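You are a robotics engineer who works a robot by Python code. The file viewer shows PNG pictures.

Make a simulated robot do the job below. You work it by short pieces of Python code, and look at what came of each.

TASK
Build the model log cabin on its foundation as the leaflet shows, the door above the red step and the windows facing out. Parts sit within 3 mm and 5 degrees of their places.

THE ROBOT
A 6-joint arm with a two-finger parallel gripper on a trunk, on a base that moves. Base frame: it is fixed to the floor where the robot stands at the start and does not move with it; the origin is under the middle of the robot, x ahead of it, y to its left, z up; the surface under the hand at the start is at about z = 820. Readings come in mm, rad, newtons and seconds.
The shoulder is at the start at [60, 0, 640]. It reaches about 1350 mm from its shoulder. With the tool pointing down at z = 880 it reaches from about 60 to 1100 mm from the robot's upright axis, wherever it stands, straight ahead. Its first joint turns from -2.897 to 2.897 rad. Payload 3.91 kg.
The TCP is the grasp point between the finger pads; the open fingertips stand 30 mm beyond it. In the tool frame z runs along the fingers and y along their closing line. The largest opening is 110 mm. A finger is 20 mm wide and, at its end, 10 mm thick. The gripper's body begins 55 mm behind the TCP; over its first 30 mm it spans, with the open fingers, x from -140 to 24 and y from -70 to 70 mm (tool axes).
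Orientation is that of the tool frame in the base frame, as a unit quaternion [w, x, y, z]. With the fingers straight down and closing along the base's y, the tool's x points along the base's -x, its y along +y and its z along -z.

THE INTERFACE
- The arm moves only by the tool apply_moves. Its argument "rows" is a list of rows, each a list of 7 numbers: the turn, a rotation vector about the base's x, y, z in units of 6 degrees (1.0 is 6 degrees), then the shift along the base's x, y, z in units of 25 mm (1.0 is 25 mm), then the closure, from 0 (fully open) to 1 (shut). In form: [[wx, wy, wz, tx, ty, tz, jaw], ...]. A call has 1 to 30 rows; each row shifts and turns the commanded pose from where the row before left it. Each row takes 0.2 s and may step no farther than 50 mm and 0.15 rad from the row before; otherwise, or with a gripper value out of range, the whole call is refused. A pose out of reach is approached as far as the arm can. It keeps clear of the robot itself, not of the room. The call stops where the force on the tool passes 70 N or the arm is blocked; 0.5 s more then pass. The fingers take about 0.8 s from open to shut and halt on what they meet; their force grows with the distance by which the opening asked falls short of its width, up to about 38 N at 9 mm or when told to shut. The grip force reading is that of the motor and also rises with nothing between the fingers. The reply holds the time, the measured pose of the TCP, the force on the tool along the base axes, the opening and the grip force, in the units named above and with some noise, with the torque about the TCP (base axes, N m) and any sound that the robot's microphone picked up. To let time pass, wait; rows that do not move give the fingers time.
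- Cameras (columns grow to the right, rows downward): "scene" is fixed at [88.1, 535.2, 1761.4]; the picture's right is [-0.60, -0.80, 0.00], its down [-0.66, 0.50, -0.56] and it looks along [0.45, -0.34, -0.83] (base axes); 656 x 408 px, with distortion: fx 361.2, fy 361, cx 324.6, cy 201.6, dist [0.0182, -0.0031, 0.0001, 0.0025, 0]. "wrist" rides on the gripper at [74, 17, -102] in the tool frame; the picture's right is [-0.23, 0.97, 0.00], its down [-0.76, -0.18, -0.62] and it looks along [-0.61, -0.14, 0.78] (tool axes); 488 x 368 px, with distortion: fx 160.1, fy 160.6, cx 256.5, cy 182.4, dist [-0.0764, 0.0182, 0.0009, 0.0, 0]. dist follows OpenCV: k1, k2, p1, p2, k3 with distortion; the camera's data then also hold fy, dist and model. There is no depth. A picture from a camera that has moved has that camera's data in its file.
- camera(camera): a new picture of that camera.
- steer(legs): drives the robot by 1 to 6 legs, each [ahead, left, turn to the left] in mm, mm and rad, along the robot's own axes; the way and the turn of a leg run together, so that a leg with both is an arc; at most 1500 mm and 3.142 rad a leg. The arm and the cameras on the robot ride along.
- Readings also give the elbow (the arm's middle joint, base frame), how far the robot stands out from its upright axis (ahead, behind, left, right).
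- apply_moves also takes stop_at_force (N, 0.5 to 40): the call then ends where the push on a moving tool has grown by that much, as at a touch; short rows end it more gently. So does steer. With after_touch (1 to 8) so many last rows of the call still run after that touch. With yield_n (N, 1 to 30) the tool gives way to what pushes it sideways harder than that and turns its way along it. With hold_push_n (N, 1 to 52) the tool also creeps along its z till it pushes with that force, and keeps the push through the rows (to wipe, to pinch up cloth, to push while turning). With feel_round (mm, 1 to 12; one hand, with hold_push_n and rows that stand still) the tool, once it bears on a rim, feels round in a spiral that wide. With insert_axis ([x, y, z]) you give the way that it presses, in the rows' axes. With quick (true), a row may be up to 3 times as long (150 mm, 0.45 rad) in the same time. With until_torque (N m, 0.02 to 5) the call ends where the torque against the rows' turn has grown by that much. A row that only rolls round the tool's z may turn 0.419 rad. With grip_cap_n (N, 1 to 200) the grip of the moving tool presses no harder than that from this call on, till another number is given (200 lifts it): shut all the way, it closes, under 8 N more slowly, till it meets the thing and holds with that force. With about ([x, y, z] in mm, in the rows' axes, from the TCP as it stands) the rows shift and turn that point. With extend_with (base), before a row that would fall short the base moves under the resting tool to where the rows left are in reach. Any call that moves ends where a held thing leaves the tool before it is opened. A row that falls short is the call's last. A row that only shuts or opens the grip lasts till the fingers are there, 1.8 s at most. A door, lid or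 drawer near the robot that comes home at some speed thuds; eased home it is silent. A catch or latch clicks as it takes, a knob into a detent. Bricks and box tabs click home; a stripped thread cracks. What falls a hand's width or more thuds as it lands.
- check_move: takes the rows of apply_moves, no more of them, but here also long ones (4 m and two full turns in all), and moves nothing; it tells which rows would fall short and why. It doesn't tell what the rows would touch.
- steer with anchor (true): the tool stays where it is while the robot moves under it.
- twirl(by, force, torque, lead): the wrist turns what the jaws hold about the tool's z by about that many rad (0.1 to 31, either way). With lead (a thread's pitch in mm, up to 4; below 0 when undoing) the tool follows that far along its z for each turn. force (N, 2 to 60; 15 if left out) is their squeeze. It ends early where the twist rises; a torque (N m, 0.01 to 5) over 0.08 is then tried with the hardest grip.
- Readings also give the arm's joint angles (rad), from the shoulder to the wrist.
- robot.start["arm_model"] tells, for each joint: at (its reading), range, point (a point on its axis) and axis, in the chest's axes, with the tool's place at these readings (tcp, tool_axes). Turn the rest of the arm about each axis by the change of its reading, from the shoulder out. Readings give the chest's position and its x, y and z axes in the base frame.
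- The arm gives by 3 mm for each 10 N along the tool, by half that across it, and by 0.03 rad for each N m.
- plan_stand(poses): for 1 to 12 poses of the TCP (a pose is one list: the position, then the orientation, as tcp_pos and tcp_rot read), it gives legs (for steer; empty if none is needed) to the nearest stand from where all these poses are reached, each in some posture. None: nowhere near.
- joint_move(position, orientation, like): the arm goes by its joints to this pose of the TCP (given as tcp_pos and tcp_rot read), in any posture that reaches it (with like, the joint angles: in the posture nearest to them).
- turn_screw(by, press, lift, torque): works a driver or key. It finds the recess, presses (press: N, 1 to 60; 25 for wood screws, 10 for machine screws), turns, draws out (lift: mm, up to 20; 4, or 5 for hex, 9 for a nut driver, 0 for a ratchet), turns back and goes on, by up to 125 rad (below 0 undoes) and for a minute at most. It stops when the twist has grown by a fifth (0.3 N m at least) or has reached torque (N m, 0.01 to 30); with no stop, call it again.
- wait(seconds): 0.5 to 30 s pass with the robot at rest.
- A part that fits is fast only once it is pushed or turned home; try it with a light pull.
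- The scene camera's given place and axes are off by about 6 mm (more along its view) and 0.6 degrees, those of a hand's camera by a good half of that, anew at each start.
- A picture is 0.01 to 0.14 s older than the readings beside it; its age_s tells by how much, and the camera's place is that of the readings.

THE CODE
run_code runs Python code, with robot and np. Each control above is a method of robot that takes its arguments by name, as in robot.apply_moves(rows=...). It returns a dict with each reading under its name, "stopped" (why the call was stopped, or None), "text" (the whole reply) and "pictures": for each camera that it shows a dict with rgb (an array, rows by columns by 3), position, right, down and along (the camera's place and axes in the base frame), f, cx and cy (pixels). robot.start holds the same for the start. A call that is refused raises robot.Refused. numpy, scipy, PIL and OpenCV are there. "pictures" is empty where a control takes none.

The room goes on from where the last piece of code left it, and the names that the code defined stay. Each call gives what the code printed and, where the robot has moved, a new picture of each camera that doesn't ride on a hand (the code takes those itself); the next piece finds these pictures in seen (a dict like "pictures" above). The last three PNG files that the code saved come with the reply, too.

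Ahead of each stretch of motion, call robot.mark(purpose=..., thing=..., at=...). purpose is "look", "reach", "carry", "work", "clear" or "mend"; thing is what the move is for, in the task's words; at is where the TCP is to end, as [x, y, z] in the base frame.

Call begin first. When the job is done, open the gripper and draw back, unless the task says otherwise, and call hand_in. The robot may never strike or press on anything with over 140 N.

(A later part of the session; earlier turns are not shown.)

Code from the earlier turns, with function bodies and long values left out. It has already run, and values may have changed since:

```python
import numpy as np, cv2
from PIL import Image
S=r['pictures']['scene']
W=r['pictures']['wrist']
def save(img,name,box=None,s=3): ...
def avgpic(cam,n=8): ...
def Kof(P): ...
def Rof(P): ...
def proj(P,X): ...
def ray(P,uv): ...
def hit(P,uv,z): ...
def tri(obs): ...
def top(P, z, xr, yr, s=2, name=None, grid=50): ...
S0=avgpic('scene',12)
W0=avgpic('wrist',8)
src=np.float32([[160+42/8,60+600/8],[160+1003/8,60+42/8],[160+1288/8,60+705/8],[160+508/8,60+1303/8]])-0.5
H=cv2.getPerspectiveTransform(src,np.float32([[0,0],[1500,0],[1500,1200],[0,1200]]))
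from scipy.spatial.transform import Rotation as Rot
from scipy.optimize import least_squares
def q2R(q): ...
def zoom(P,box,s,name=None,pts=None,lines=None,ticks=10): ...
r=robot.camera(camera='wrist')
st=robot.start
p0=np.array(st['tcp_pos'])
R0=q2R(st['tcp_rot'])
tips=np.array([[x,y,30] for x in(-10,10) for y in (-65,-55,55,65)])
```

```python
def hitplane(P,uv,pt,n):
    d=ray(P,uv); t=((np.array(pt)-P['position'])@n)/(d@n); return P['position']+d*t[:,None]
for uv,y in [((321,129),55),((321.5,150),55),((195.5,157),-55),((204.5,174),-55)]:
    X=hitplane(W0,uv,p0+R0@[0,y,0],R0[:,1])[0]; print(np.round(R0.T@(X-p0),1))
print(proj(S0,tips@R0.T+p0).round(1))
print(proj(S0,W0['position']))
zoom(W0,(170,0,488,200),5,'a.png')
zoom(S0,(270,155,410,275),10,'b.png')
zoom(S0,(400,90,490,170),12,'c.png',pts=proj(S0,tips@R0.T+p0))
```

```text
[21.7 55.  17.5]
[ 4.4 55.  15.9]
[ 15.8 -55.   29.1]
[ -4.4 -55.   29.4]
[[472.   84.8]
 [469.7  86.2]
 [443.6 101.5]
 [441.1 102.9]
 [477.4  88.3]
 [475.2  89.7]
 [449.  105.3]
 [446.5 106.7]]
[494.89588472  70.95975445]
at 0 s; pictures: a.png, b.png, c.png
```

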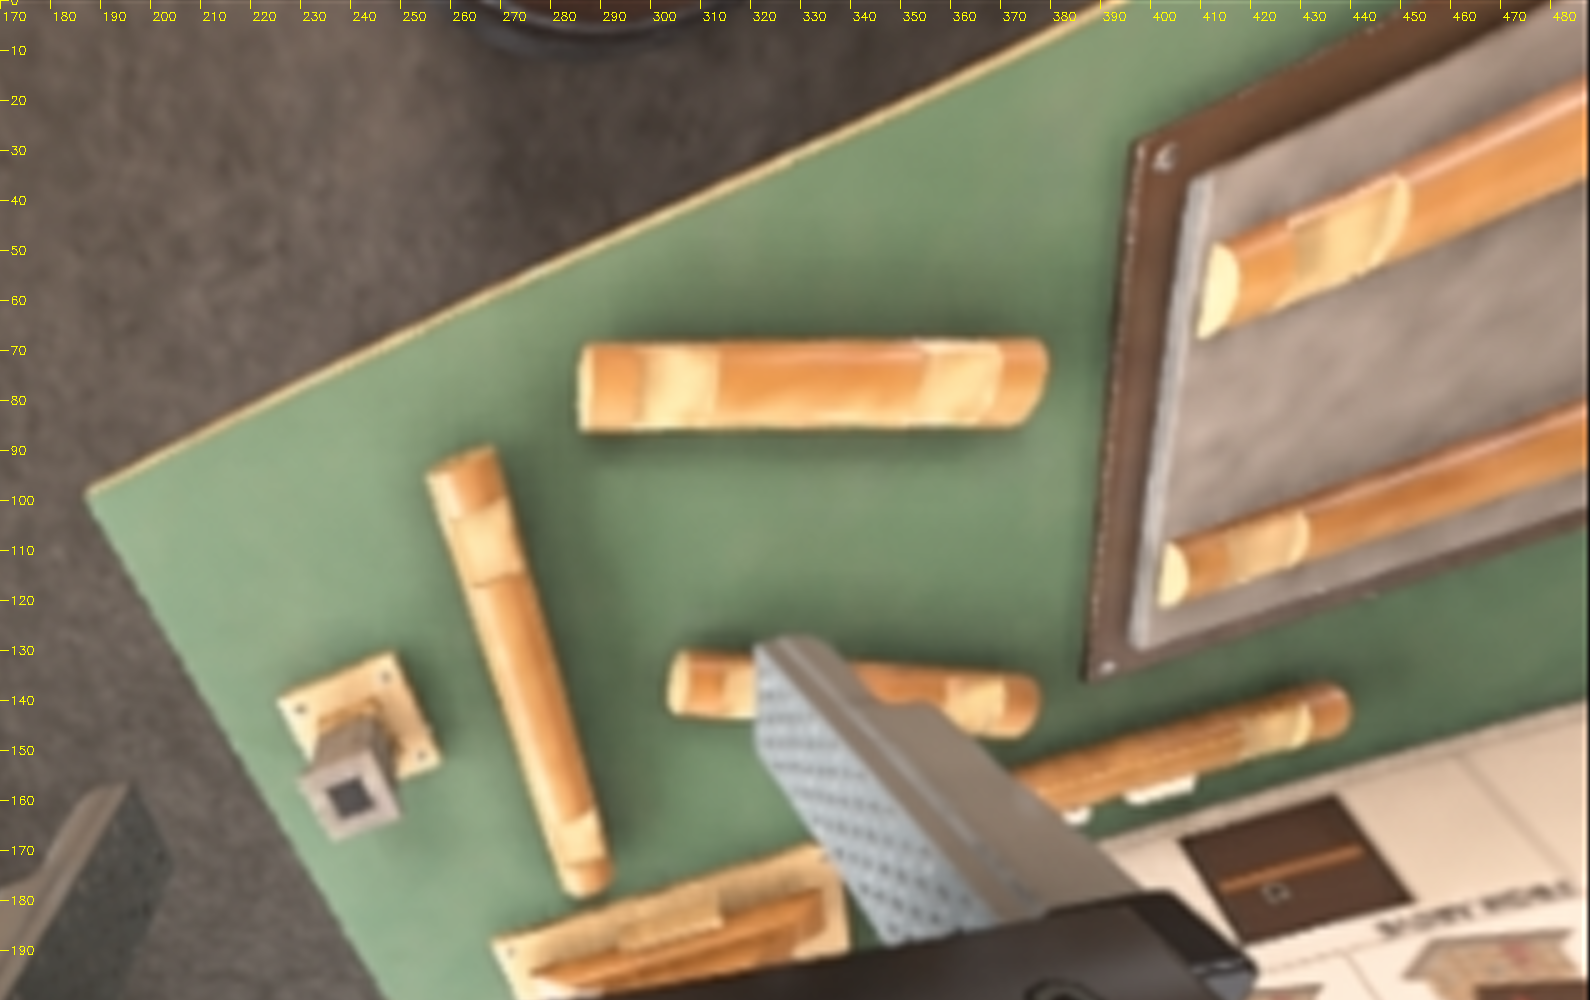

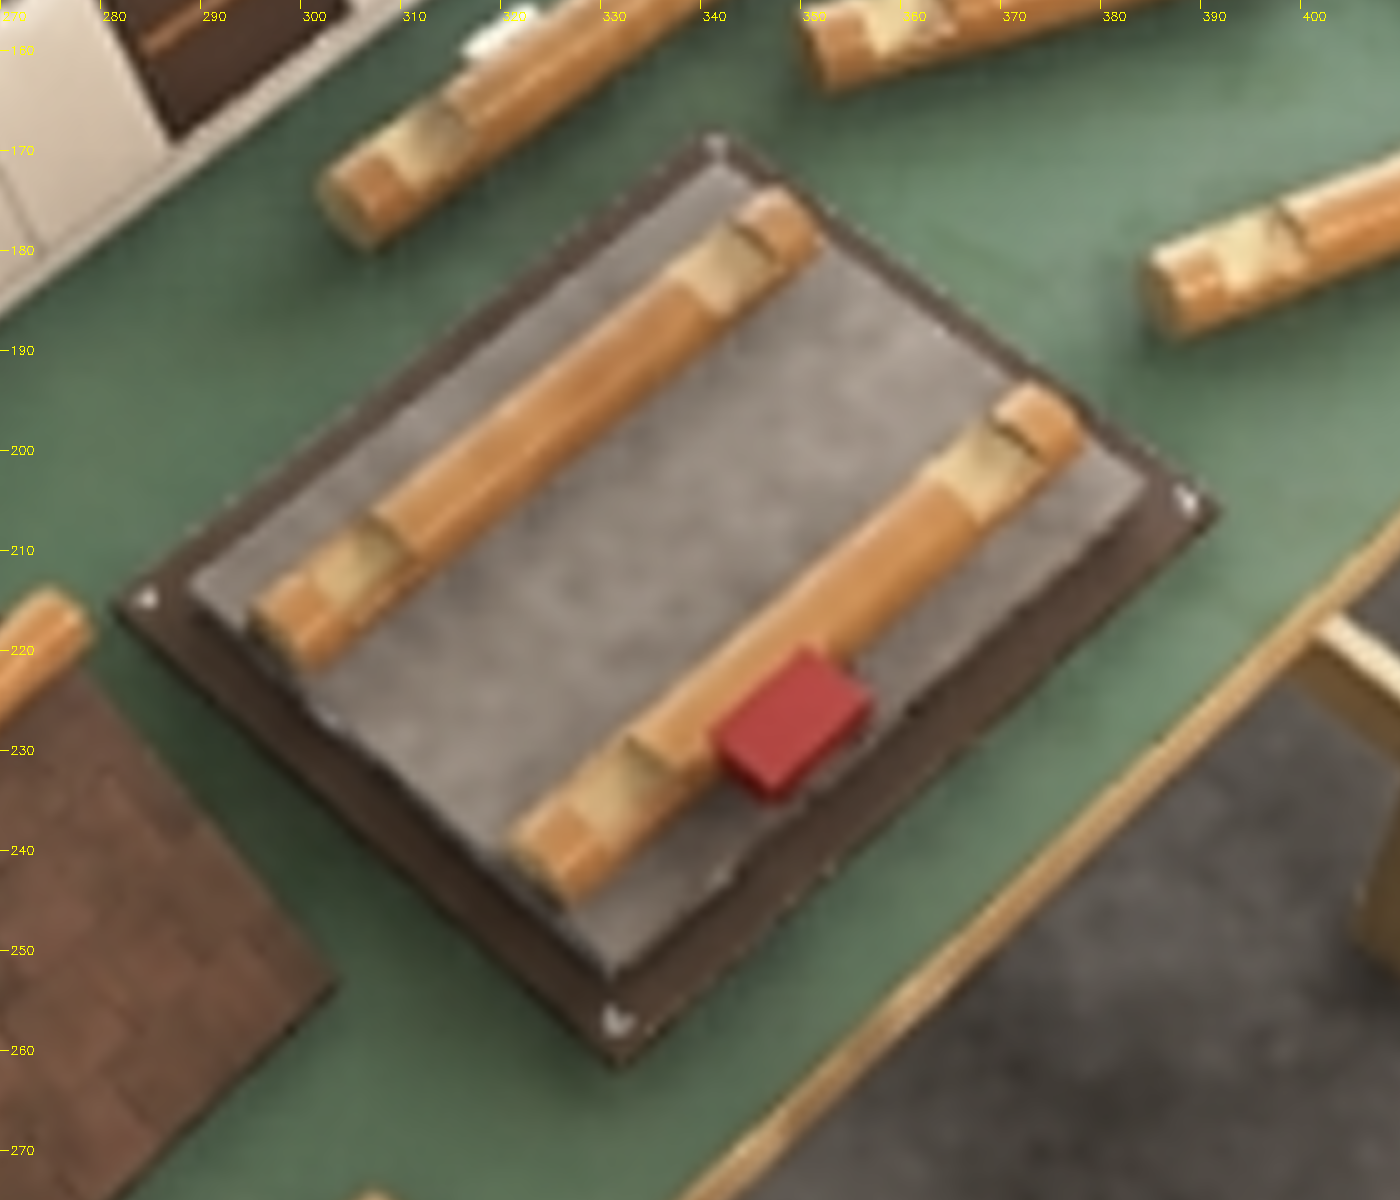

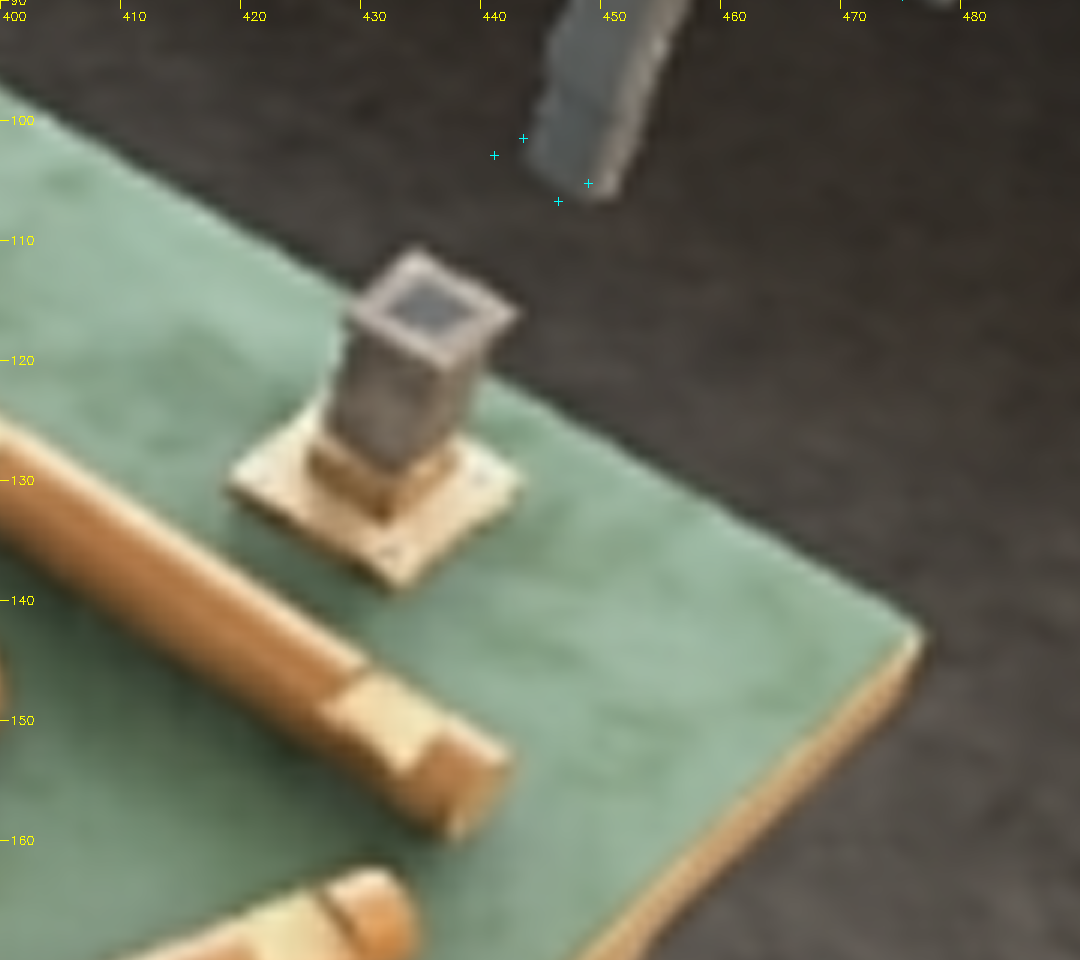

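```python
# nominal hand-eye
tc0=np.array([74.,17.,-101.5]); Rc0=Rof(W0)@R0
U,_,Vt=np.linalg.svd(Rc0); Rc0=U@Vt
def withtool(P):
    # tool pose implied by the picture's nominal camera data
    Rw=Rof(P); U,_,Vt=np.linalg.svd(Rw); Rw=U@Vt
    P['Rt']=Rw.T@Rc0; P['pt']=P['position']-P['Rt']@tc0; return P
withtool(W0); print(W0['pt'])
def corrW(P,c):
    Q=dict(P); Rc=Rc0@Rot.from_rotvec(c[3:6]).as_matrix().T
    Rw=Rc@P['Rt'].T; Q['right'],Q['down'],Q['along']=Rw; Q['position']=P['pt']+P['Rt']@(tc0+c[:3]); return Q
def corrS(P,c):
    Q=dict(P); Rw=Rof(P)@Rot.from_rotvec(c[3:6]).as_matrix().T
    Q['right'],Q['down'],Q['along']=Rw; Q['position']=P['position']+c[:3]; return Q
views={'S0':S0,'W0':W0}
obs={'fFR':{'S0':(388.6,204.8),'W0':(403.0,31.3)},
 'fBR':{'S0':(341.6,169.5),'W0':(391.5,133.2)},
 'chT':{'S0':(435.6,115.8),'W0':(239.8,159.4)},
 'cs1':{'S0':(432.4,136.2),'W0':(247.1,135.5)},
 'cs2':{'S0':(439.8,130.0),'W0':(230.1,141.8)},
 'cs3':{'S0':(422,129.9),'W0':(254.2,151.0)},
 'tab':{'S0':(476.8,142.6),'W0':(187.0,98.6)},
 'slFR':{'S0':(384.6,203.3),'W0':(412.5,35.0)},
 'pic1':{'S0':(303.8,155.7),'W0':(405.8,168.0)},
 'pic2':{'S0':(287.5,169.6),'W0':(437.5,158.7)},
}
tipobs=[((321,129),(10,55)),((321.5,150),(-10,55)),((195.5,157),(10,-55)),((204.5,174),(-10,-55))]
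def BA(verbose=True):
    names=list(obs)
    X0=[tri([(views[v],uv) for v,uv in obs[n].items()])[0] for n in names]
    def cams(x): return {v:(corrS(P,x[6:12]) if v[0]=='S' else corrW(P,x[:6])) for v,P in views.items()}
    def res(x,det=False):
        C=cams(x); r=[]; D={}
        for i,n in enumerate(names):
            for v,uv in obs[n].items():
                e=proj(C[v],x[14+3*i:17+3*i])-uv; r+=list(e/0.5); D[n,v]=e.round(2)
        for uv,(a,b) in tipobs:
            e=proj(C['W0'],W0['pt']+W0['Rt']@[a*x[13],b,x[12]])-uv; r+=list(e/0.6); D['tip',a,b]=e.round(2)
        r+=list(x[:3]/3)+list(x[3:6]/0.005)+list(x[6:9]/6)+list(x[9:12]/0.009)+[(x[12]-30)/3,(x[13]-1)/0.05]
        return D if det else np.array(r)
    s=least_squares(res,np.r_[np.zeros(12),30,1,np.ravel(X0)],x_scale='jac')
    x=s.x
    if verbose:
        cov=np.linalg.inv(s.jac.T@s.jac); sd=np.sqrt(np.diag(cov))
        print('wrist',x[:3].round(2),np.degrees(x[3:6]).round(2),'sd',sd[:3].round(2),np.degrees(sd[3:6]).round(2))
        print('scene',x[6:9].round(2),np.degrees(x[9:12]).round(2),'tip',x[12:14].round(2),'cost',s.cost)
        for i,n in enumerate(names): print(n,x[14+3*i:17+3*i].round(1))
        print({k:tuple(v) for k,v in res(x,True).items() if np.abs(v).max()>.5})
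    return x[:6],x[6:12],{n:x[14+3*i:17+3*i] for i,n in enumerate(names)}
np.set_printoptions(suppress=True,linewidth=160,legacy='1.25')
cw,cs,PTS=BA()
Sc=corrS(S0,cs); Wc=corrW(W0,cw)
# leaflet
def lres(x):
    o=np.r_[x[:2],822]; a=np.array([np.cos(x[2]),np.sin(x[2]),0]); b=np.cross([0,0,1],a)*np.cos(x[3])+np.array([0,0,1])*np.sin(x[3])
    C=np.array([o+b*x[5],o+b*x[5]+a*x[4],o+a*x[4],o]); lres.C=C
    return (proj(Sc,C)-src).ravel()
s=least_squares(lres,[727,441,-1.42,1,420,340]); lres(s.x); print(s.x,s.cost); print(lres.C.round(0)); LEAF=lres.C.copy()
```

```text
[ 525.4 -276.8 1104. ]
wrist [-8.12 -2.31  2.89] [-0.02 -0.1   0.24] sd [0.7  0.78 2.13] [0.25 0.27 0.2 ]
scene [ 0.43  0.27 -0.1 ] [ 0.07 -0.14  0.41] tip [27.08  0.97] cost 7.346145359933923
fFR [474.4   4.1 828.8]
fBR [673.6  34.2 829.9]
chT [ 628.  -340.3  892.6]
cs1 [ 602.4 -319.6  828.2]
cs2 [ 609.6 -366.2  825.1]
cs3 [ 647.1 -312.8  828.2]
tab [ 490.4 -426.7  821.7]
slFR [482.9  15.5 837.9]
pic1 [793.2 103.3 835.3]
pic2 [776.  181.6 837.6]
{}
[732.01258267 445.438037    -1.41303607   1.044742   421.40027952 301.53967358] 0.6472594057002835
[[ 882.  469. 1083.]
 [ 948.   53. 1083.]
 [ 798.   29.  822.]
 [ 732.  445.  822.]]
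at 0 s; pictures: none, as the robot has not moved
```

```python
from scipy.ndimage import map_coordinates
def dirv(a): return np.array([np.cos(a),np.sin(a),0.])
def log_sil(P,c,a,L,r,skip=(),n=40,ends=True):
    """silhouette sample points (3D) and outward 3D offsets of a level cylinder; skip = list of (s0,s1) along the axis"""
    ax=dirv(a) if np.isscalar(a) else a; c=np.array(c,float)
    w=P['position']-c; w=w-ax*(w@ax); D=np.linalg.norm(w); e1=w/D; e2=np.cross(ax,e1)
    ca=r/D; sa=np.sqrt(1-ca*ca); pts=[];out=[];tan=[]
    for sg in (1,-1):
        nn=ca*e1+sg*sa*e2
        for f in np.linspace(-.47,.47,n):
            pts.append(c+ax*f*L+nn*r); out.append(nn); tan.append(ax)
    if ends:
        for sg in (1,-1):
            face=((P['position']-(c+sg*ax*L/2))@ax*sg)>0
            for th in np.linspace(-1.1,1.1,9):
                t=th+(np.pi if face else 0)
                nn=np.cos(t)*e1+np.sin(t)*e2
                pts.append(c+sg*ax*L/2+nn*r); out.append(sg*ax+nn*1.0); tan.append(-np.sin(t)*e1+np.cos(t)*e2)
    return np.array(pts),np.array(out),np.array(tan)
def woodness(P):
    f=P.get('rgbf',P['rgb']).astype(np.float32)
    return f[...,0]-0.9*f[...,1]
def edge_search(P,F,pts,out,tan,rng=2.5,thr=6,sign=-1):
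    uv=proj(P,pts); t=proj(P,pts+tan*.5)-uv; t/=np.linalg.norm(t,axis=1,keepdims=True)+1e-9
    n=np.c_[-t[:,1],t[:,0]]; o=proj(P,pts+out*.5)-uv
    n*=np.sign(np.sum(n*o,1))[:,None]
    ss=np.arange(-rng-1,rng+1.01,.1); q=uv[:,None]+n[:,None]*ss[None,:,None]
    v=map_coordinates(F,[q[...,1],q[...,0]],order=3,mode='nearest')
    g=(v[:,10:]-v[:,:-10]); g=g*sign if sign else np.abs(g); sm=ss[5:-5]
    k=g.argmax(1); ok=(g.max(1)>thr)&(k>2)&(k<len(sm)-3)&(uv[:,0]>2)&(uv[:,1]>2)&(uv[:,0]<F.shape[1]-3)&(uv[:,1]<F.shape[0]-3)
    return uv+n*sm[k][:,None],n,ok
def fitlog(Ps,x0,free=(0,1,3),it=4,rng=3,name=None,masks=None,pad=14):
    x=np.array(x0,float); free=list(free)   # x,y,z,angle,L,r
    Fs=[woodness(P) for P in Ps]
    for i in range(it):
        E=[]
        for j,(P,F) in enumerate(zip(Ps,Fs)):
            g=log_sil(P,x[:3],x[3],x[4],x[5]); e,n,ok=edge_search(P,F,*g,rng=rng if i<2 else 1.5)
            if masks and masks[j] is not None: ok&=masks[j](e)
            E.append((e,n,ok))
        def res(p):
            y=x.copy(); y[free]=p
            return np.concatenate([np.sum((proj(P,log_sil(P,y[:3],y[3],y[4],y[5])[0])-e)*n,1)[ok] for P,(e,n,ok) in zip(Ps,E)])
        s=least_squares(res,x[free],loss='cauchy',f_scale=.3,x_scale='jac'); x[free]=s.x
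    ims=[]
    for P,(e,n,ok) in zip(Ps,E):
        uv=proj(P,log_sil(P,x[:3],x[3],x[4],x[5])[0]); lo=np.maximum(uv.min(0)-pad,0).astype(int); hi=np.minimum(uv.max(0)+pad,P['rgb'].shape[1::-1]).astype(int)
        sc=min(8,700/max(hi-lo))
        ims.append(zoom(P,(lo[0],lo[1],hi[0],hi[1]),sc,pts=uv[ok],ticks=20))
    fitlog.ims=ims
    print('fit',x[:3].round(1),'ang',round(np.degrees(x[3]),2),'L,r',x[4:].round(2),'n',[int(k[2].sum()) for k in E],'med',np.median(np.abs(s.fun)).round(2))
    if name: sheet(ims,name)
    return x
def sheet(ims,name,W=1500):
    rows=[];cur=[];w=0
    for im in ims:
        if w+im.shape[1]>W and cur: rows.append(cur);cur=[];w=0
        cur.append(im);w+=im.shape[1]
    rows.append(cur); Wm=max(sum(i.shape[1] for i in r) for r in rows)
    out=np.zeros((sum(max(i.shape[0] for i in r) for r in rows),Wm,3),np.uint8); y=0
    for r in rows:
        x=0
        for im in r: out[y:y+im.shape[0],x:x+im.shape[1]]=im; x+=im.shape[1]
        y+=max(i.shape[0] for i in r)
    Image.fromarray(out).save(name)
rad=np.radians
LG={}
LG['A']=fitlog([Sc,Wc],[520,-120,834,rad(79.5),175,14],free=range(6),it=6); ims=list(fitlog.ims)
LG['G']=fitlog([Sc,Wc],[628,-252,834,rad(6),225,14],free=range(6),it=6); ims+=fitlog.ims
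sheet(ims,'a.png')
top(Sc,835,(330,1020),(-480,700),1.3,'t1.png')
```

```text
fit [ 518.6 -123.9  835.1] ang 78.86 L,r [175.7   15.05] n [96, 98] med 0.1
fit [ 627.9 -251.5  835.8] ang 6.61 L,r [224.94  14.84] n [98, 98] med 0.2
at 0 s; pictures: a.png, t1.png
```

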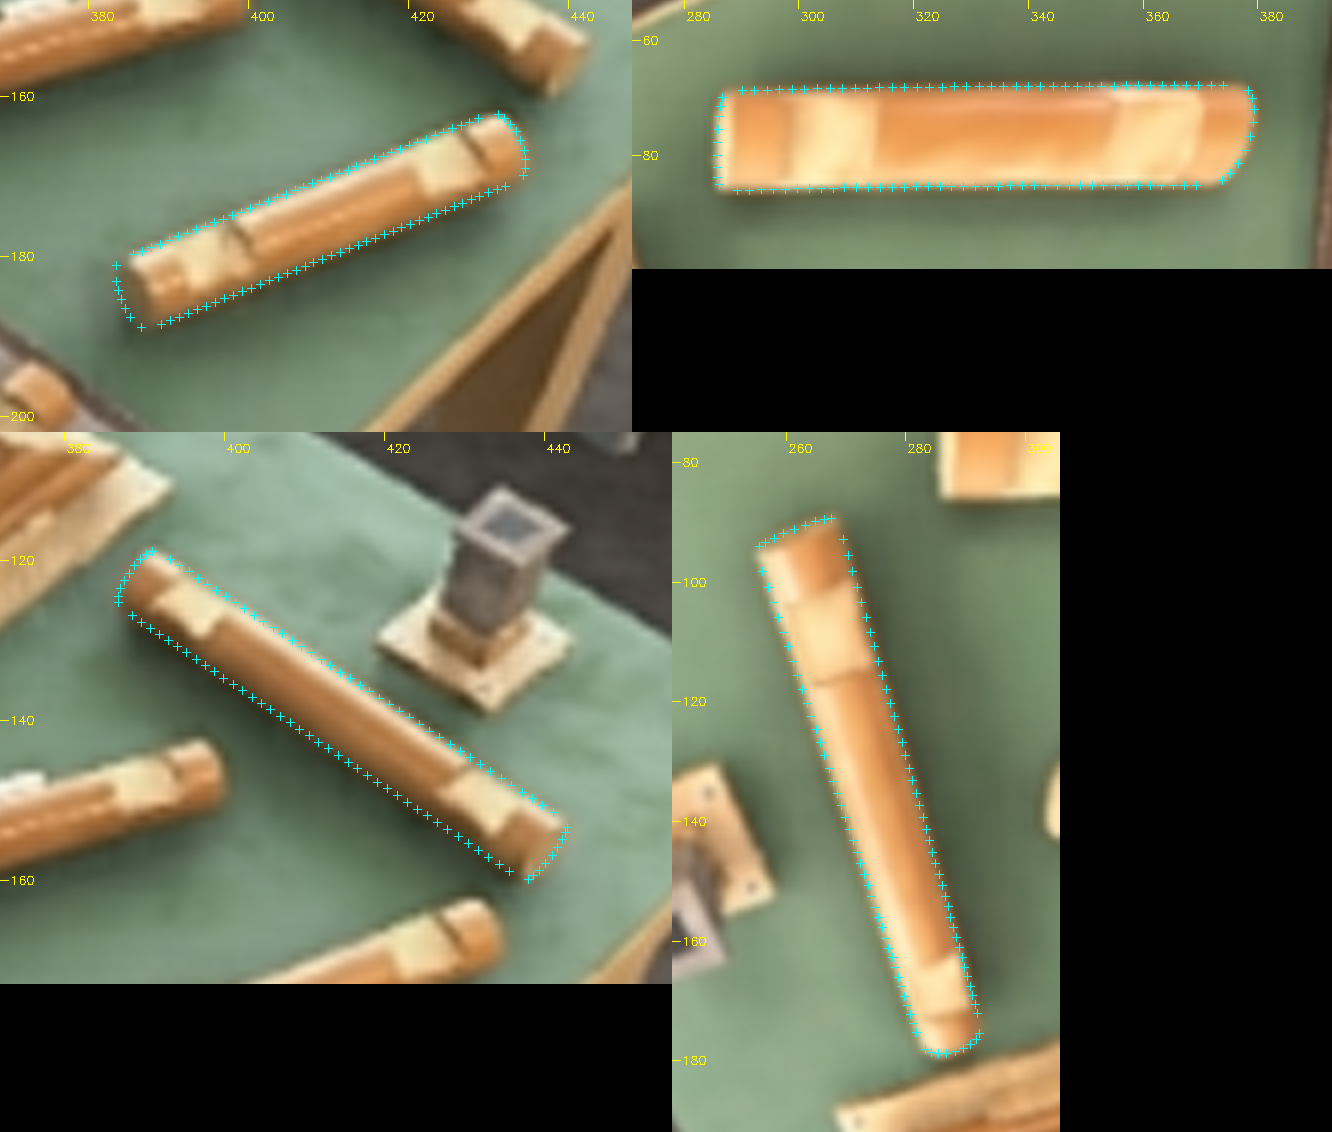

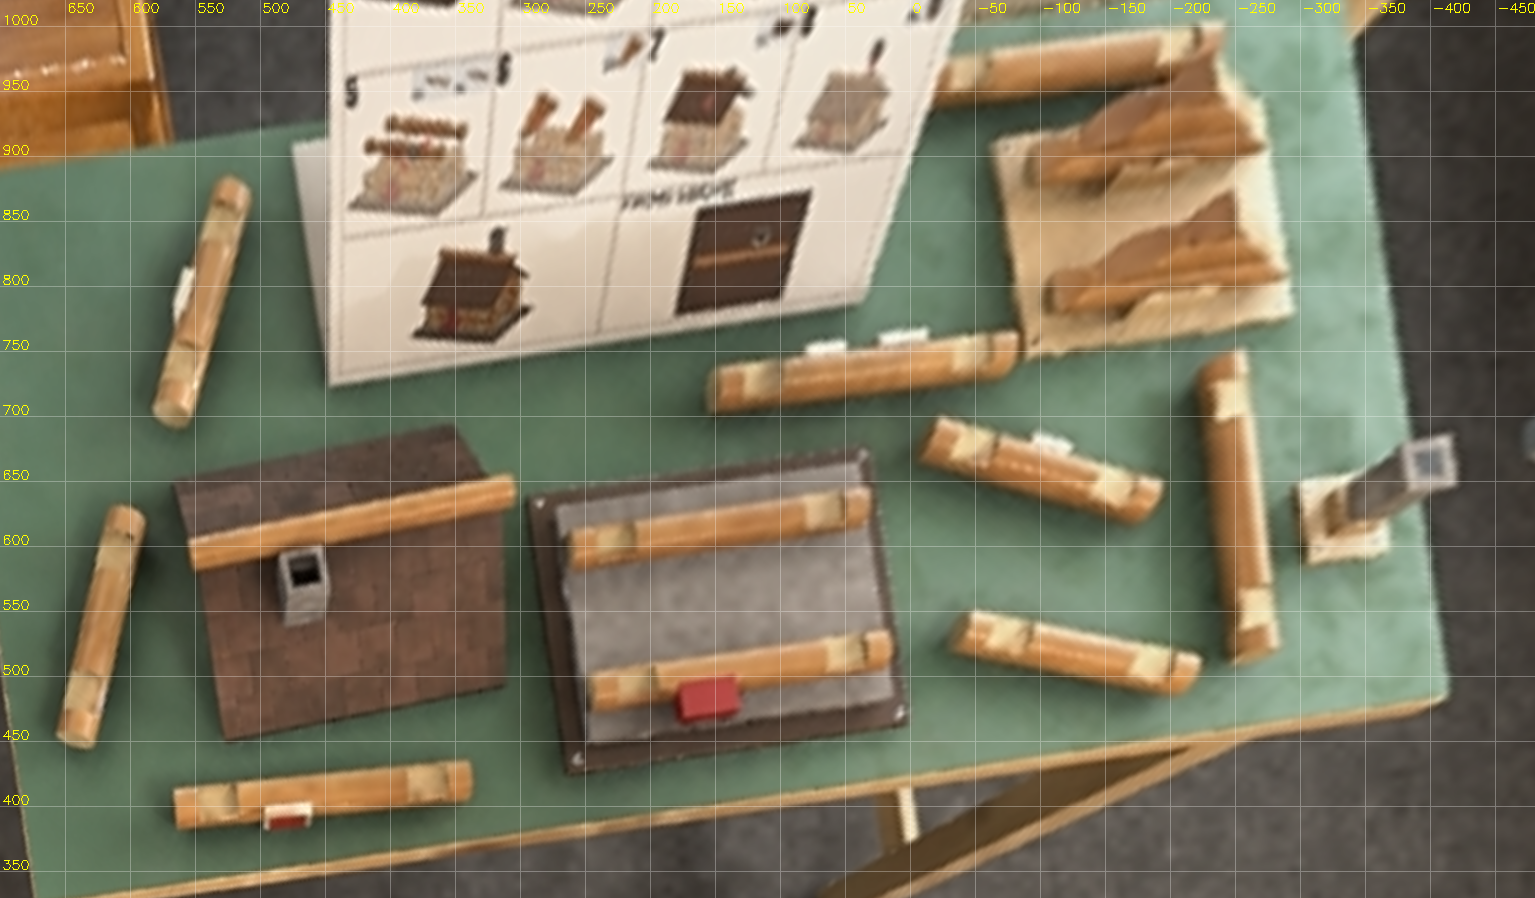

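```python
def Ryaw(deg): return Rot.from_euler('z',deg,degrees=True).as_matrix()@np.diag([-1.,1,-1])
def yawof(R): return np.degrees(np.arctan2(-R[1,0],-R[0,0]))
CMD={'p':np.array([525.4,-276.8,1104.7]),'yaw':0.,'jaw':0.}
LAST={}
def jaw_of(w): return float(np.clip(1-w/110.,0,1))
def plan(wps,v=42,w=0.135,rnd=45,acc=2.5,vend=None):
    """wps: [x,y,z,yaw,jaw] (None keeps); rounded corners, eased ends -> absolute samples"""
    pts=[np.r_[CMD['p'],CMD['yaw'],CMD['jaw']]]
    for q in wps:
        q=list(q)+[None]*(5-len(q)); pts.append(np.array([pts[-1][i] if a is None else a for i,a in enumerate(q)],float))
    d=[pts[0]]
    for i in range(1,len(pts)-1):
        a,b,c=pts[i-1],pts[i],pts[i+1]; la=np.linalg.norm((a-b)[:3])+1e-6; lc=np.linalg.norm((c-b)[:3])+1e-6
        s=b+(a-b)*min(rnd/la,.5 if i>1 else .7); e=b+(c-b)*min(rnd/lc,.5 if i<len(pts)-2 else .7)
        for t in np.linspace(0,1,25): d.append((1-t)**2*s+2*t*(1-t)*b+t*t*e)
    d.append(pts[-1]); d=np.array(d); df=np.diff(d,axis=0)
    ds=np.maximum(np.linalg.norm(df[:,:3],axis=1)/v,np.abs(np.radians(df[:,3]))/w)+1e-9
    s=np.r_[0,np.cumsum(ds)]; T=s[-1]
    for n in range(1,200):
        k=np.arange(n)+.5; sp=np.minimum(1,np.minimum(k+.3,n-k+.1)/acc)
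        if sp.sum()>=T: break
    u=np.cumsum(sp)/sp.sum()*T
    return np.array([np.interp(u,s,d[:,j]) for j in range(5)]).T
def torows(samp):
    prev=np.r_[CMD['p'],CMD['yaw']]; rows=[]
    for q in samp:
        rows.append([0,0,float((q[3]-prev[3])/6)]+[float(a) for a in (q[:3]-prev[:3])/25]+[float(np.clip(q[4],0,1))]); prev=q[:4]
    return rows
def report(r):
    LAST.clear(); LAST.update(r); R=q2R(r['tcp_rot'])
    print('t',r['clock'],'tcp',r['tcp_pos'],'yaw',round(yawof(R),2),'tilt',np.degrees(R[:2,2]).round(2),'F',r['force'],'T',r['ft_torque'],'w',r['width'],r['gripper_force'],'stop',r['stopped'],'j7',r['joint angles'][-1])
    ex=[l for l in r['text'].split('\n') if not any(l.startswith(k) for k in ('clock','tcp_','force:','ft_','width','gripper_f','joint a','elbow','robot x','stands','chest'))]
    if ex: print('   ',ex)
def run(samp,**kw):
    samp=np.array(samp,float)
    for i in range(0,len(samp),30):
        part=samp[i:i+30]; r=robot.apply_moves(rows=torows(part),**kw)
        CMD['p']=part[-1,:3].copy(); CMD['yaw']=part[-1,3]; CMD['jaw']=part[-1,4]
        if r['stopped']:
            CMD['p']=np.array(r['tcp_pos'],float); y=yawof(q2R(r['tcp_rot'])); CMD['yaw']=y+360*round((CMD['yaw']-y)/360); break
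    report(r); return r
def go(wps,kw={},**k): return run(plan(wps,**k),**kw)
def chk(wps,**k):
    s=plan(wps,**k); print(len(s),'rows:',robot.check_move(rows=torows(s[:30]))['text'])
def snap(name,n=4):
    P=withtool(avgpic('wrist',n)); P['width']=LAST.get('width'); RAW[name]=P; return corrW(P,cw)
RAW={'W0':W0}
wp=[[518.6,-123.9,925,78.9,jaw_of(62)]]
chk(wp)
robot.mark(purpose='reach',thing='plain short log',at=[518.6,-123.9,856])
r=go(wp); print(r['text']); print(r['pictures'].keys())
W1=snap('W1',6); print(W1['pt'],yawof(W1['Rt']))
zoom(W1,(0,0,488,240),3.2,'a.png',ticks=20,pts=proj(W1,log_sil(W1,LG['A'][:3],*LG['A'][3:])[0]))
```

```text
13 rows: every row is in reach
t 4.2 tcp [518.0, -122.2, 924.9] yaw 78.97 tilt [-0.25 -0.06] F [-0.2, -0.1, 0.0] T [-0.01, -0.01, 0.01] w 62.1 0.0 stop None j7 -1.639
    ["joints allow a turn about the tool's z of: [4.538, -1.222]"]
clock: 4.2
tcp_pos: [518.0, -122.2, 924.9]
tcp_rot: [-0.002, -0.636, 0.772, 0.001]
force: [-0.2, -0.1, 0.0]
ft_torque: [-0.01, -0.01, 0.01]
width: 62.1
gripper_force: 0.0
joint angles: [0.262, -0.192, 0.0, 2.028, -0.002, 1.306, -1.639]
elbow: [-6.8, 16.8, 1230.4]
joints allow a turn about the tool's z of: [4.538, -1.222]
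robot x, y, heading: [-1.1, -1.4, 0.0]
stands out: [578.0, 305.0, 305.0, 305.0]
chest position: [61.9, -0.3, 638.3]
chest axes: [[1.0, 0.0, -0.002], [0.0, 1.0, 0.0003], [0.002, -0.0003, 1.0]]
dict_keys([])
[ 517.28178062 -122.94117453  926.64418966] 78.93362337473113
at 4 s; pictures: scene, a.png
```

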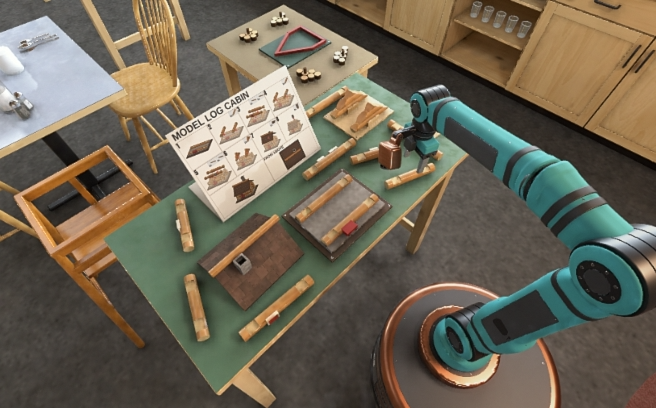

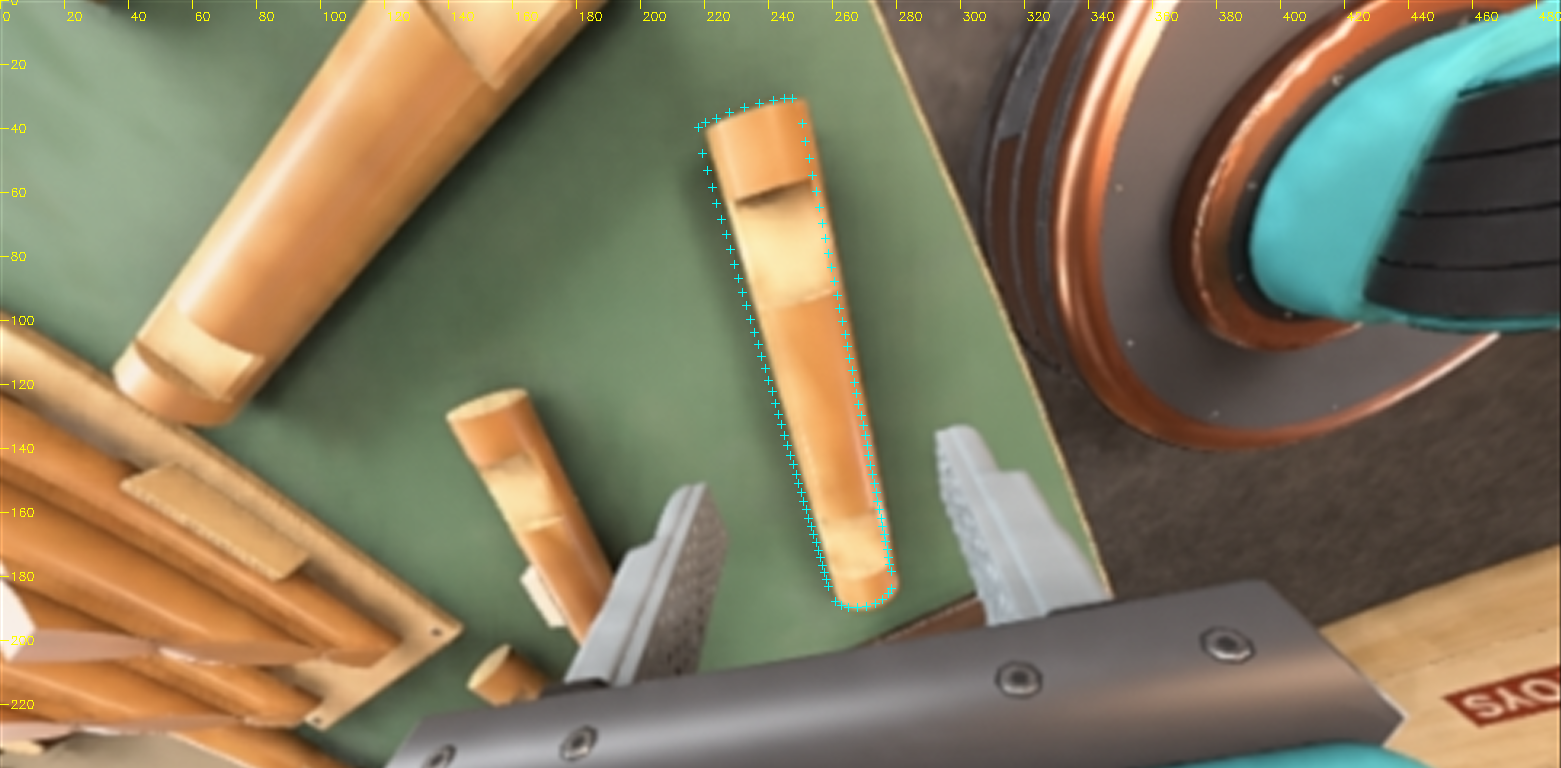

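```python
for i in range(6):
    p=robot.camera(camera='wrist')['pictures']['wrist']; print(p['position'],p['right'],p['along'])
R1=q2R(LAST['tcp_rot']); print(R1.T@(RAW['W1']['position']-np.array(LAST['tcp_pos'])), np.degrees(Rot.from_matrix(R1.T@RAW['W1']['Rt']).as_rotvec()))
zoom(W1,(195,20,320,200),8,'a.png')
zoom(W1,(0,80,200,240),7,'b.png')
zoom(W0,(255,150,350,210),12,'c.png')
```

```text
[ 486.8 -192.4 1028.2] [-0.912   0.41    0.0037] [ 0.2521  0.568  -0.7835]
[ 486.8 -192.4 1028.2] [-0.912   0.41    0.0037] [ 0.2521  0.568  -0.7835]
[ 486.8 -192.4 1028.2] [-0.912   0.41    0.0037] [ 0.2521  0.568  -0.7835]
[ 486.8 -192.4 1028.2] [-0.912   0.41    0.0037] [ 0.2521  0.568  -0.7835]
[ 486.8 -192.4 1028.2] [-0.912   0.41    0.0037] [ 0.2521  0.568  -0.7835]
[ 486.8 -192.4 1028.2] [-0.912   0.41    0.0037] [ 0.2521  0.568  -0.7835]
[  75.06107778   17.6088579  -103.09283547] [-0.00143049 -0.11435796  0.03184873]
at 4 s; pictures: a.png, b.png, c.png
```

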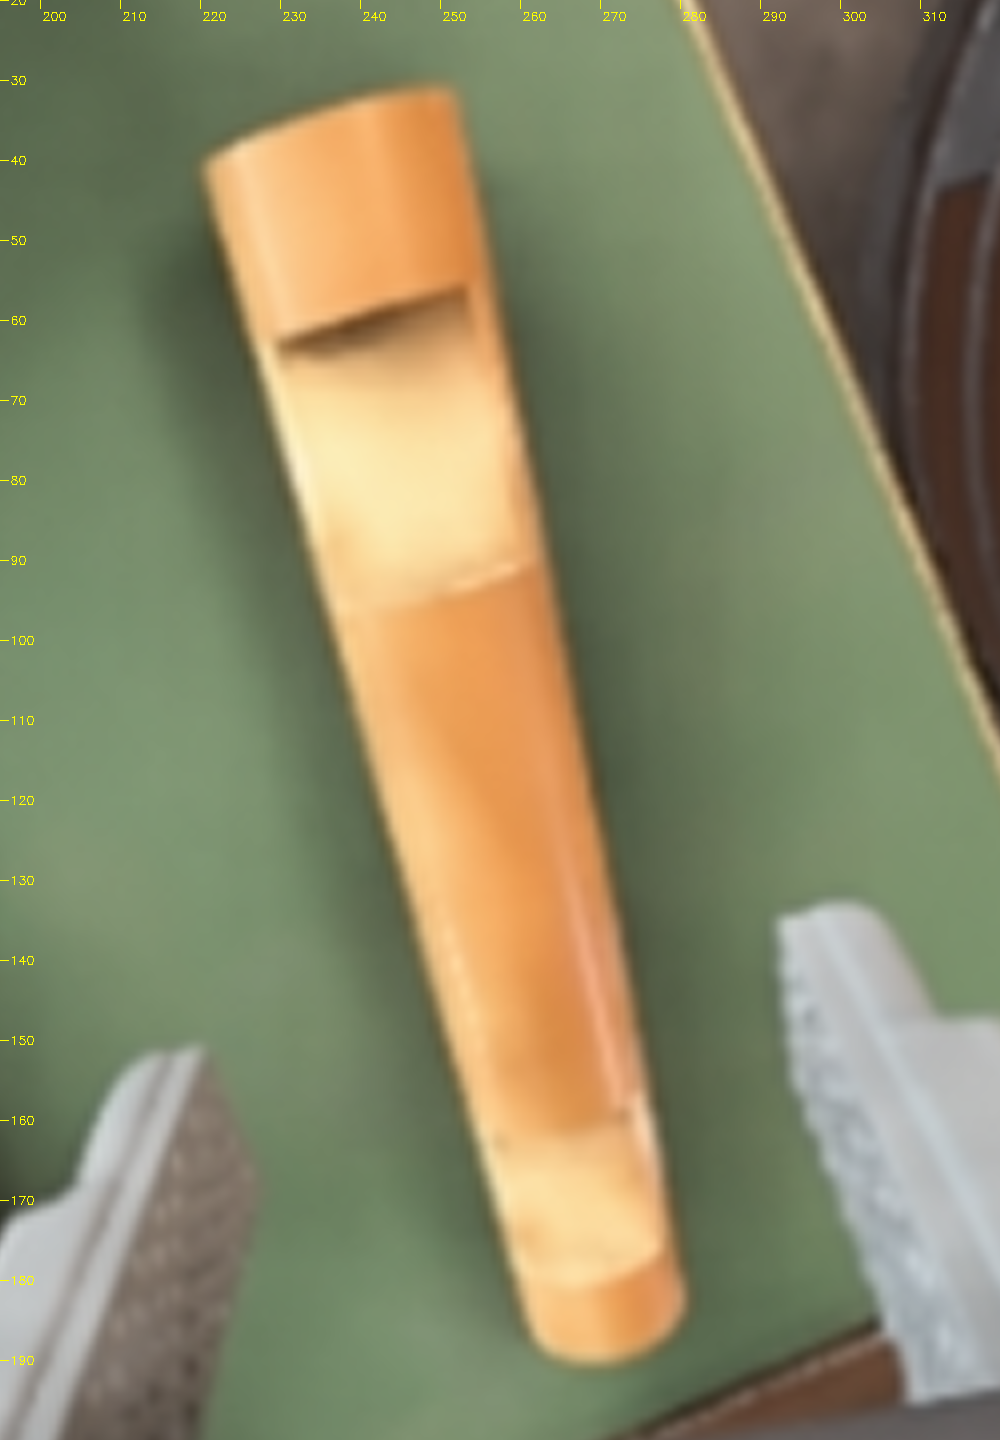

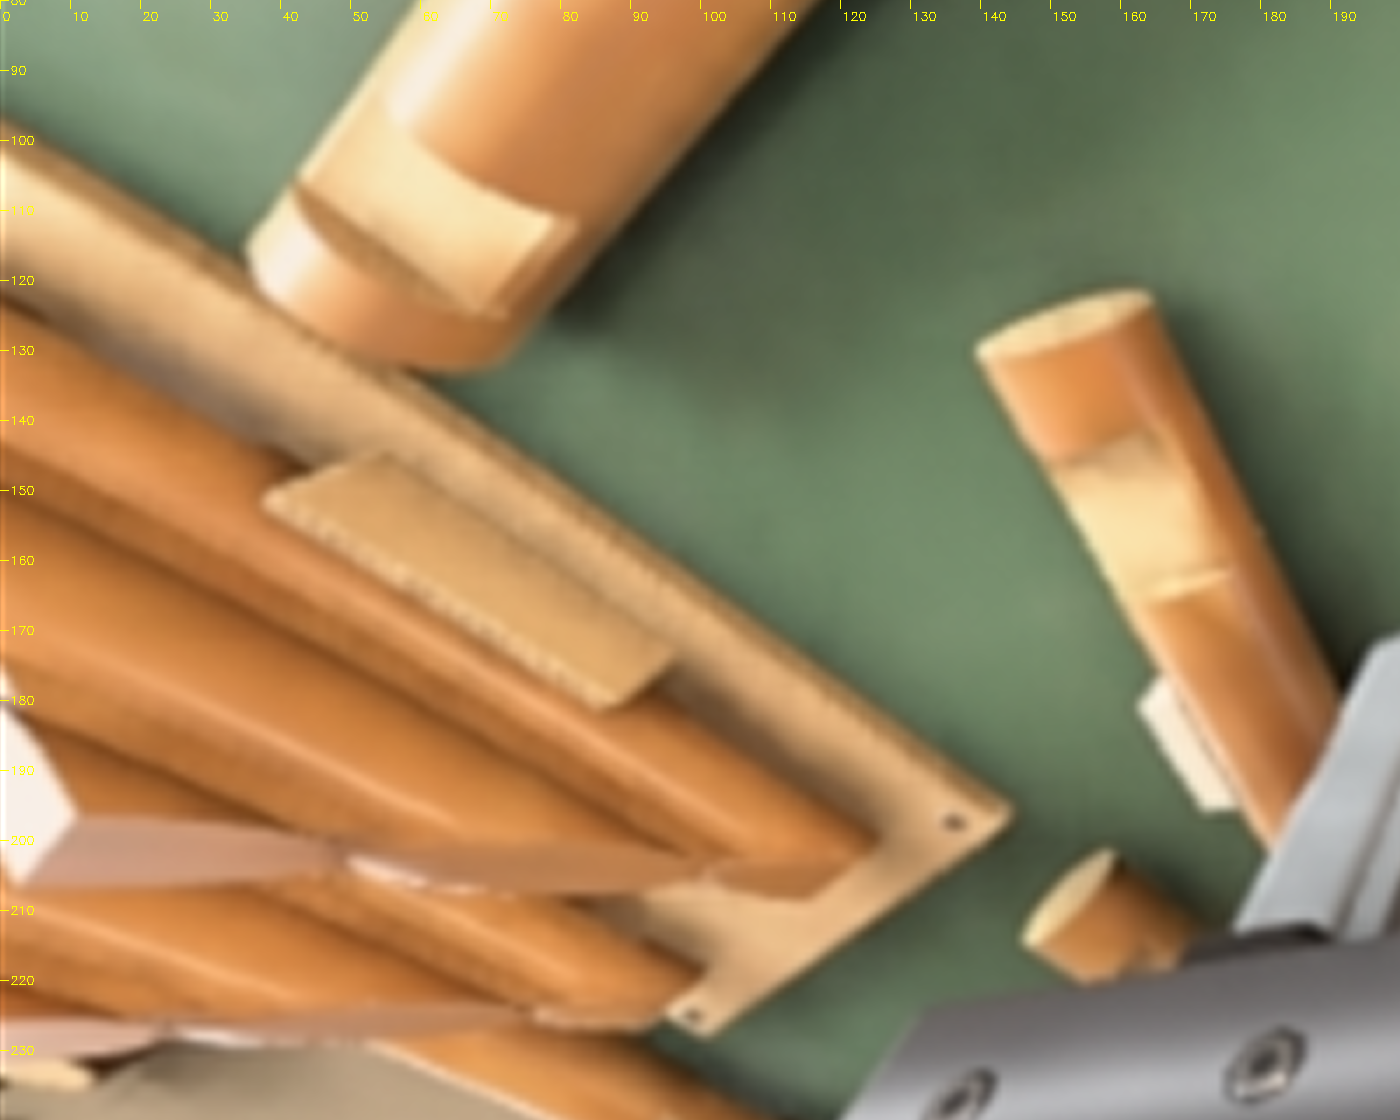

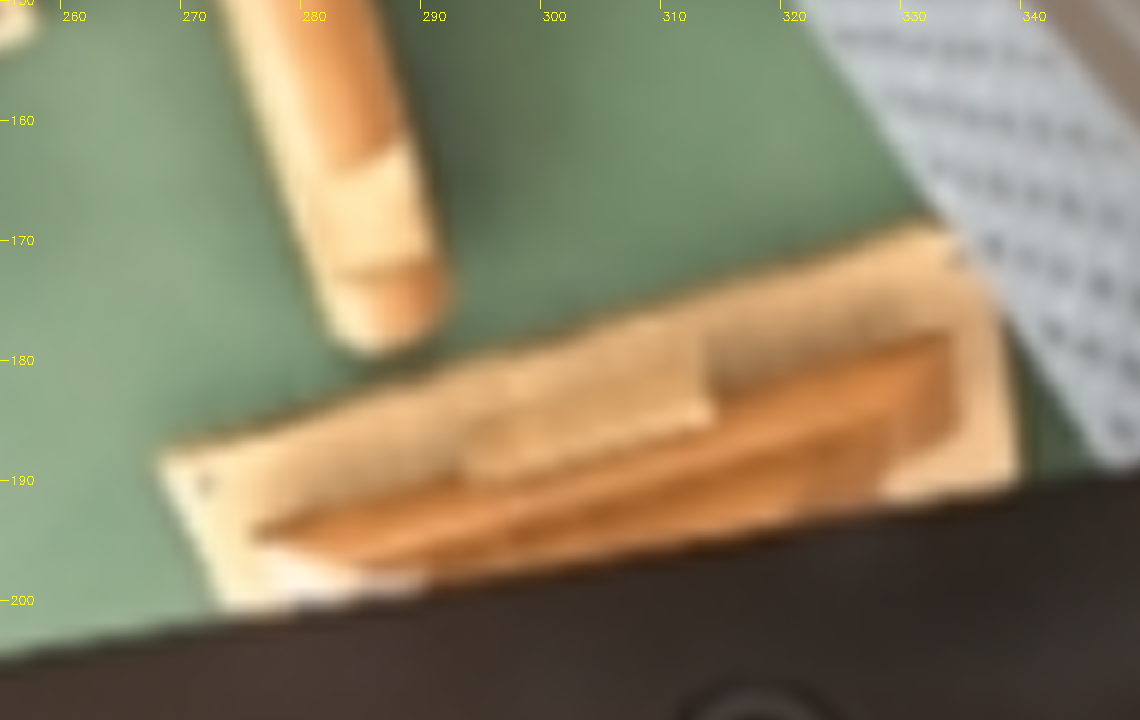

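```python
for i in range(3):
    r=robot.wait(seconds=0.5); p=robot.camera(camera='wrist')['pictures']['wrist']; print(r['tcp_pos'],r['tcp_rot'],r['joint angles'],r['force'],r['width'],p['position'],p['along'],r['chest position'])
```

```text
[518.0, -122.1, 925.0] [-0.002, -0.636, 0.772, 0.001] [0.262, -0.192, 0.0, 2.028, -0.002, 1.307, -1.639] [-0.5, -0.5, 0.1] 62.1 [ 486.8 -192.3 1028.2] [ 0.252   0.568  -0.7836] [61.9, -0.3, 638.3]
[518.0, -122.1, 925.0] [-0.002, -0.636, 0.772, 0.001] [0.262, -0.192, 0.0, 2.028, -0.002, 1.307, -1.639] [0.2, -0.1, -0.1] 62.1 [ 486.8 -192.3 1028.2] [ 0.252   0.568  -0.7836] [61.9, -0.3, 638.3]
[518.0, -122.1, 925.0] [-0.002, -0.636, 0.772, 0.001] [0.262, -0.192, 0.0, 2.028, -0.002, 1.307, -1.639] [0.8, -0.4, -0.5] 62.1 [ 486.8 -192.3 1028.2] [ 0.252   0.568  -0.7836] [61.9, -0.3, 638.3]
at 6 s; pictures: scene
```

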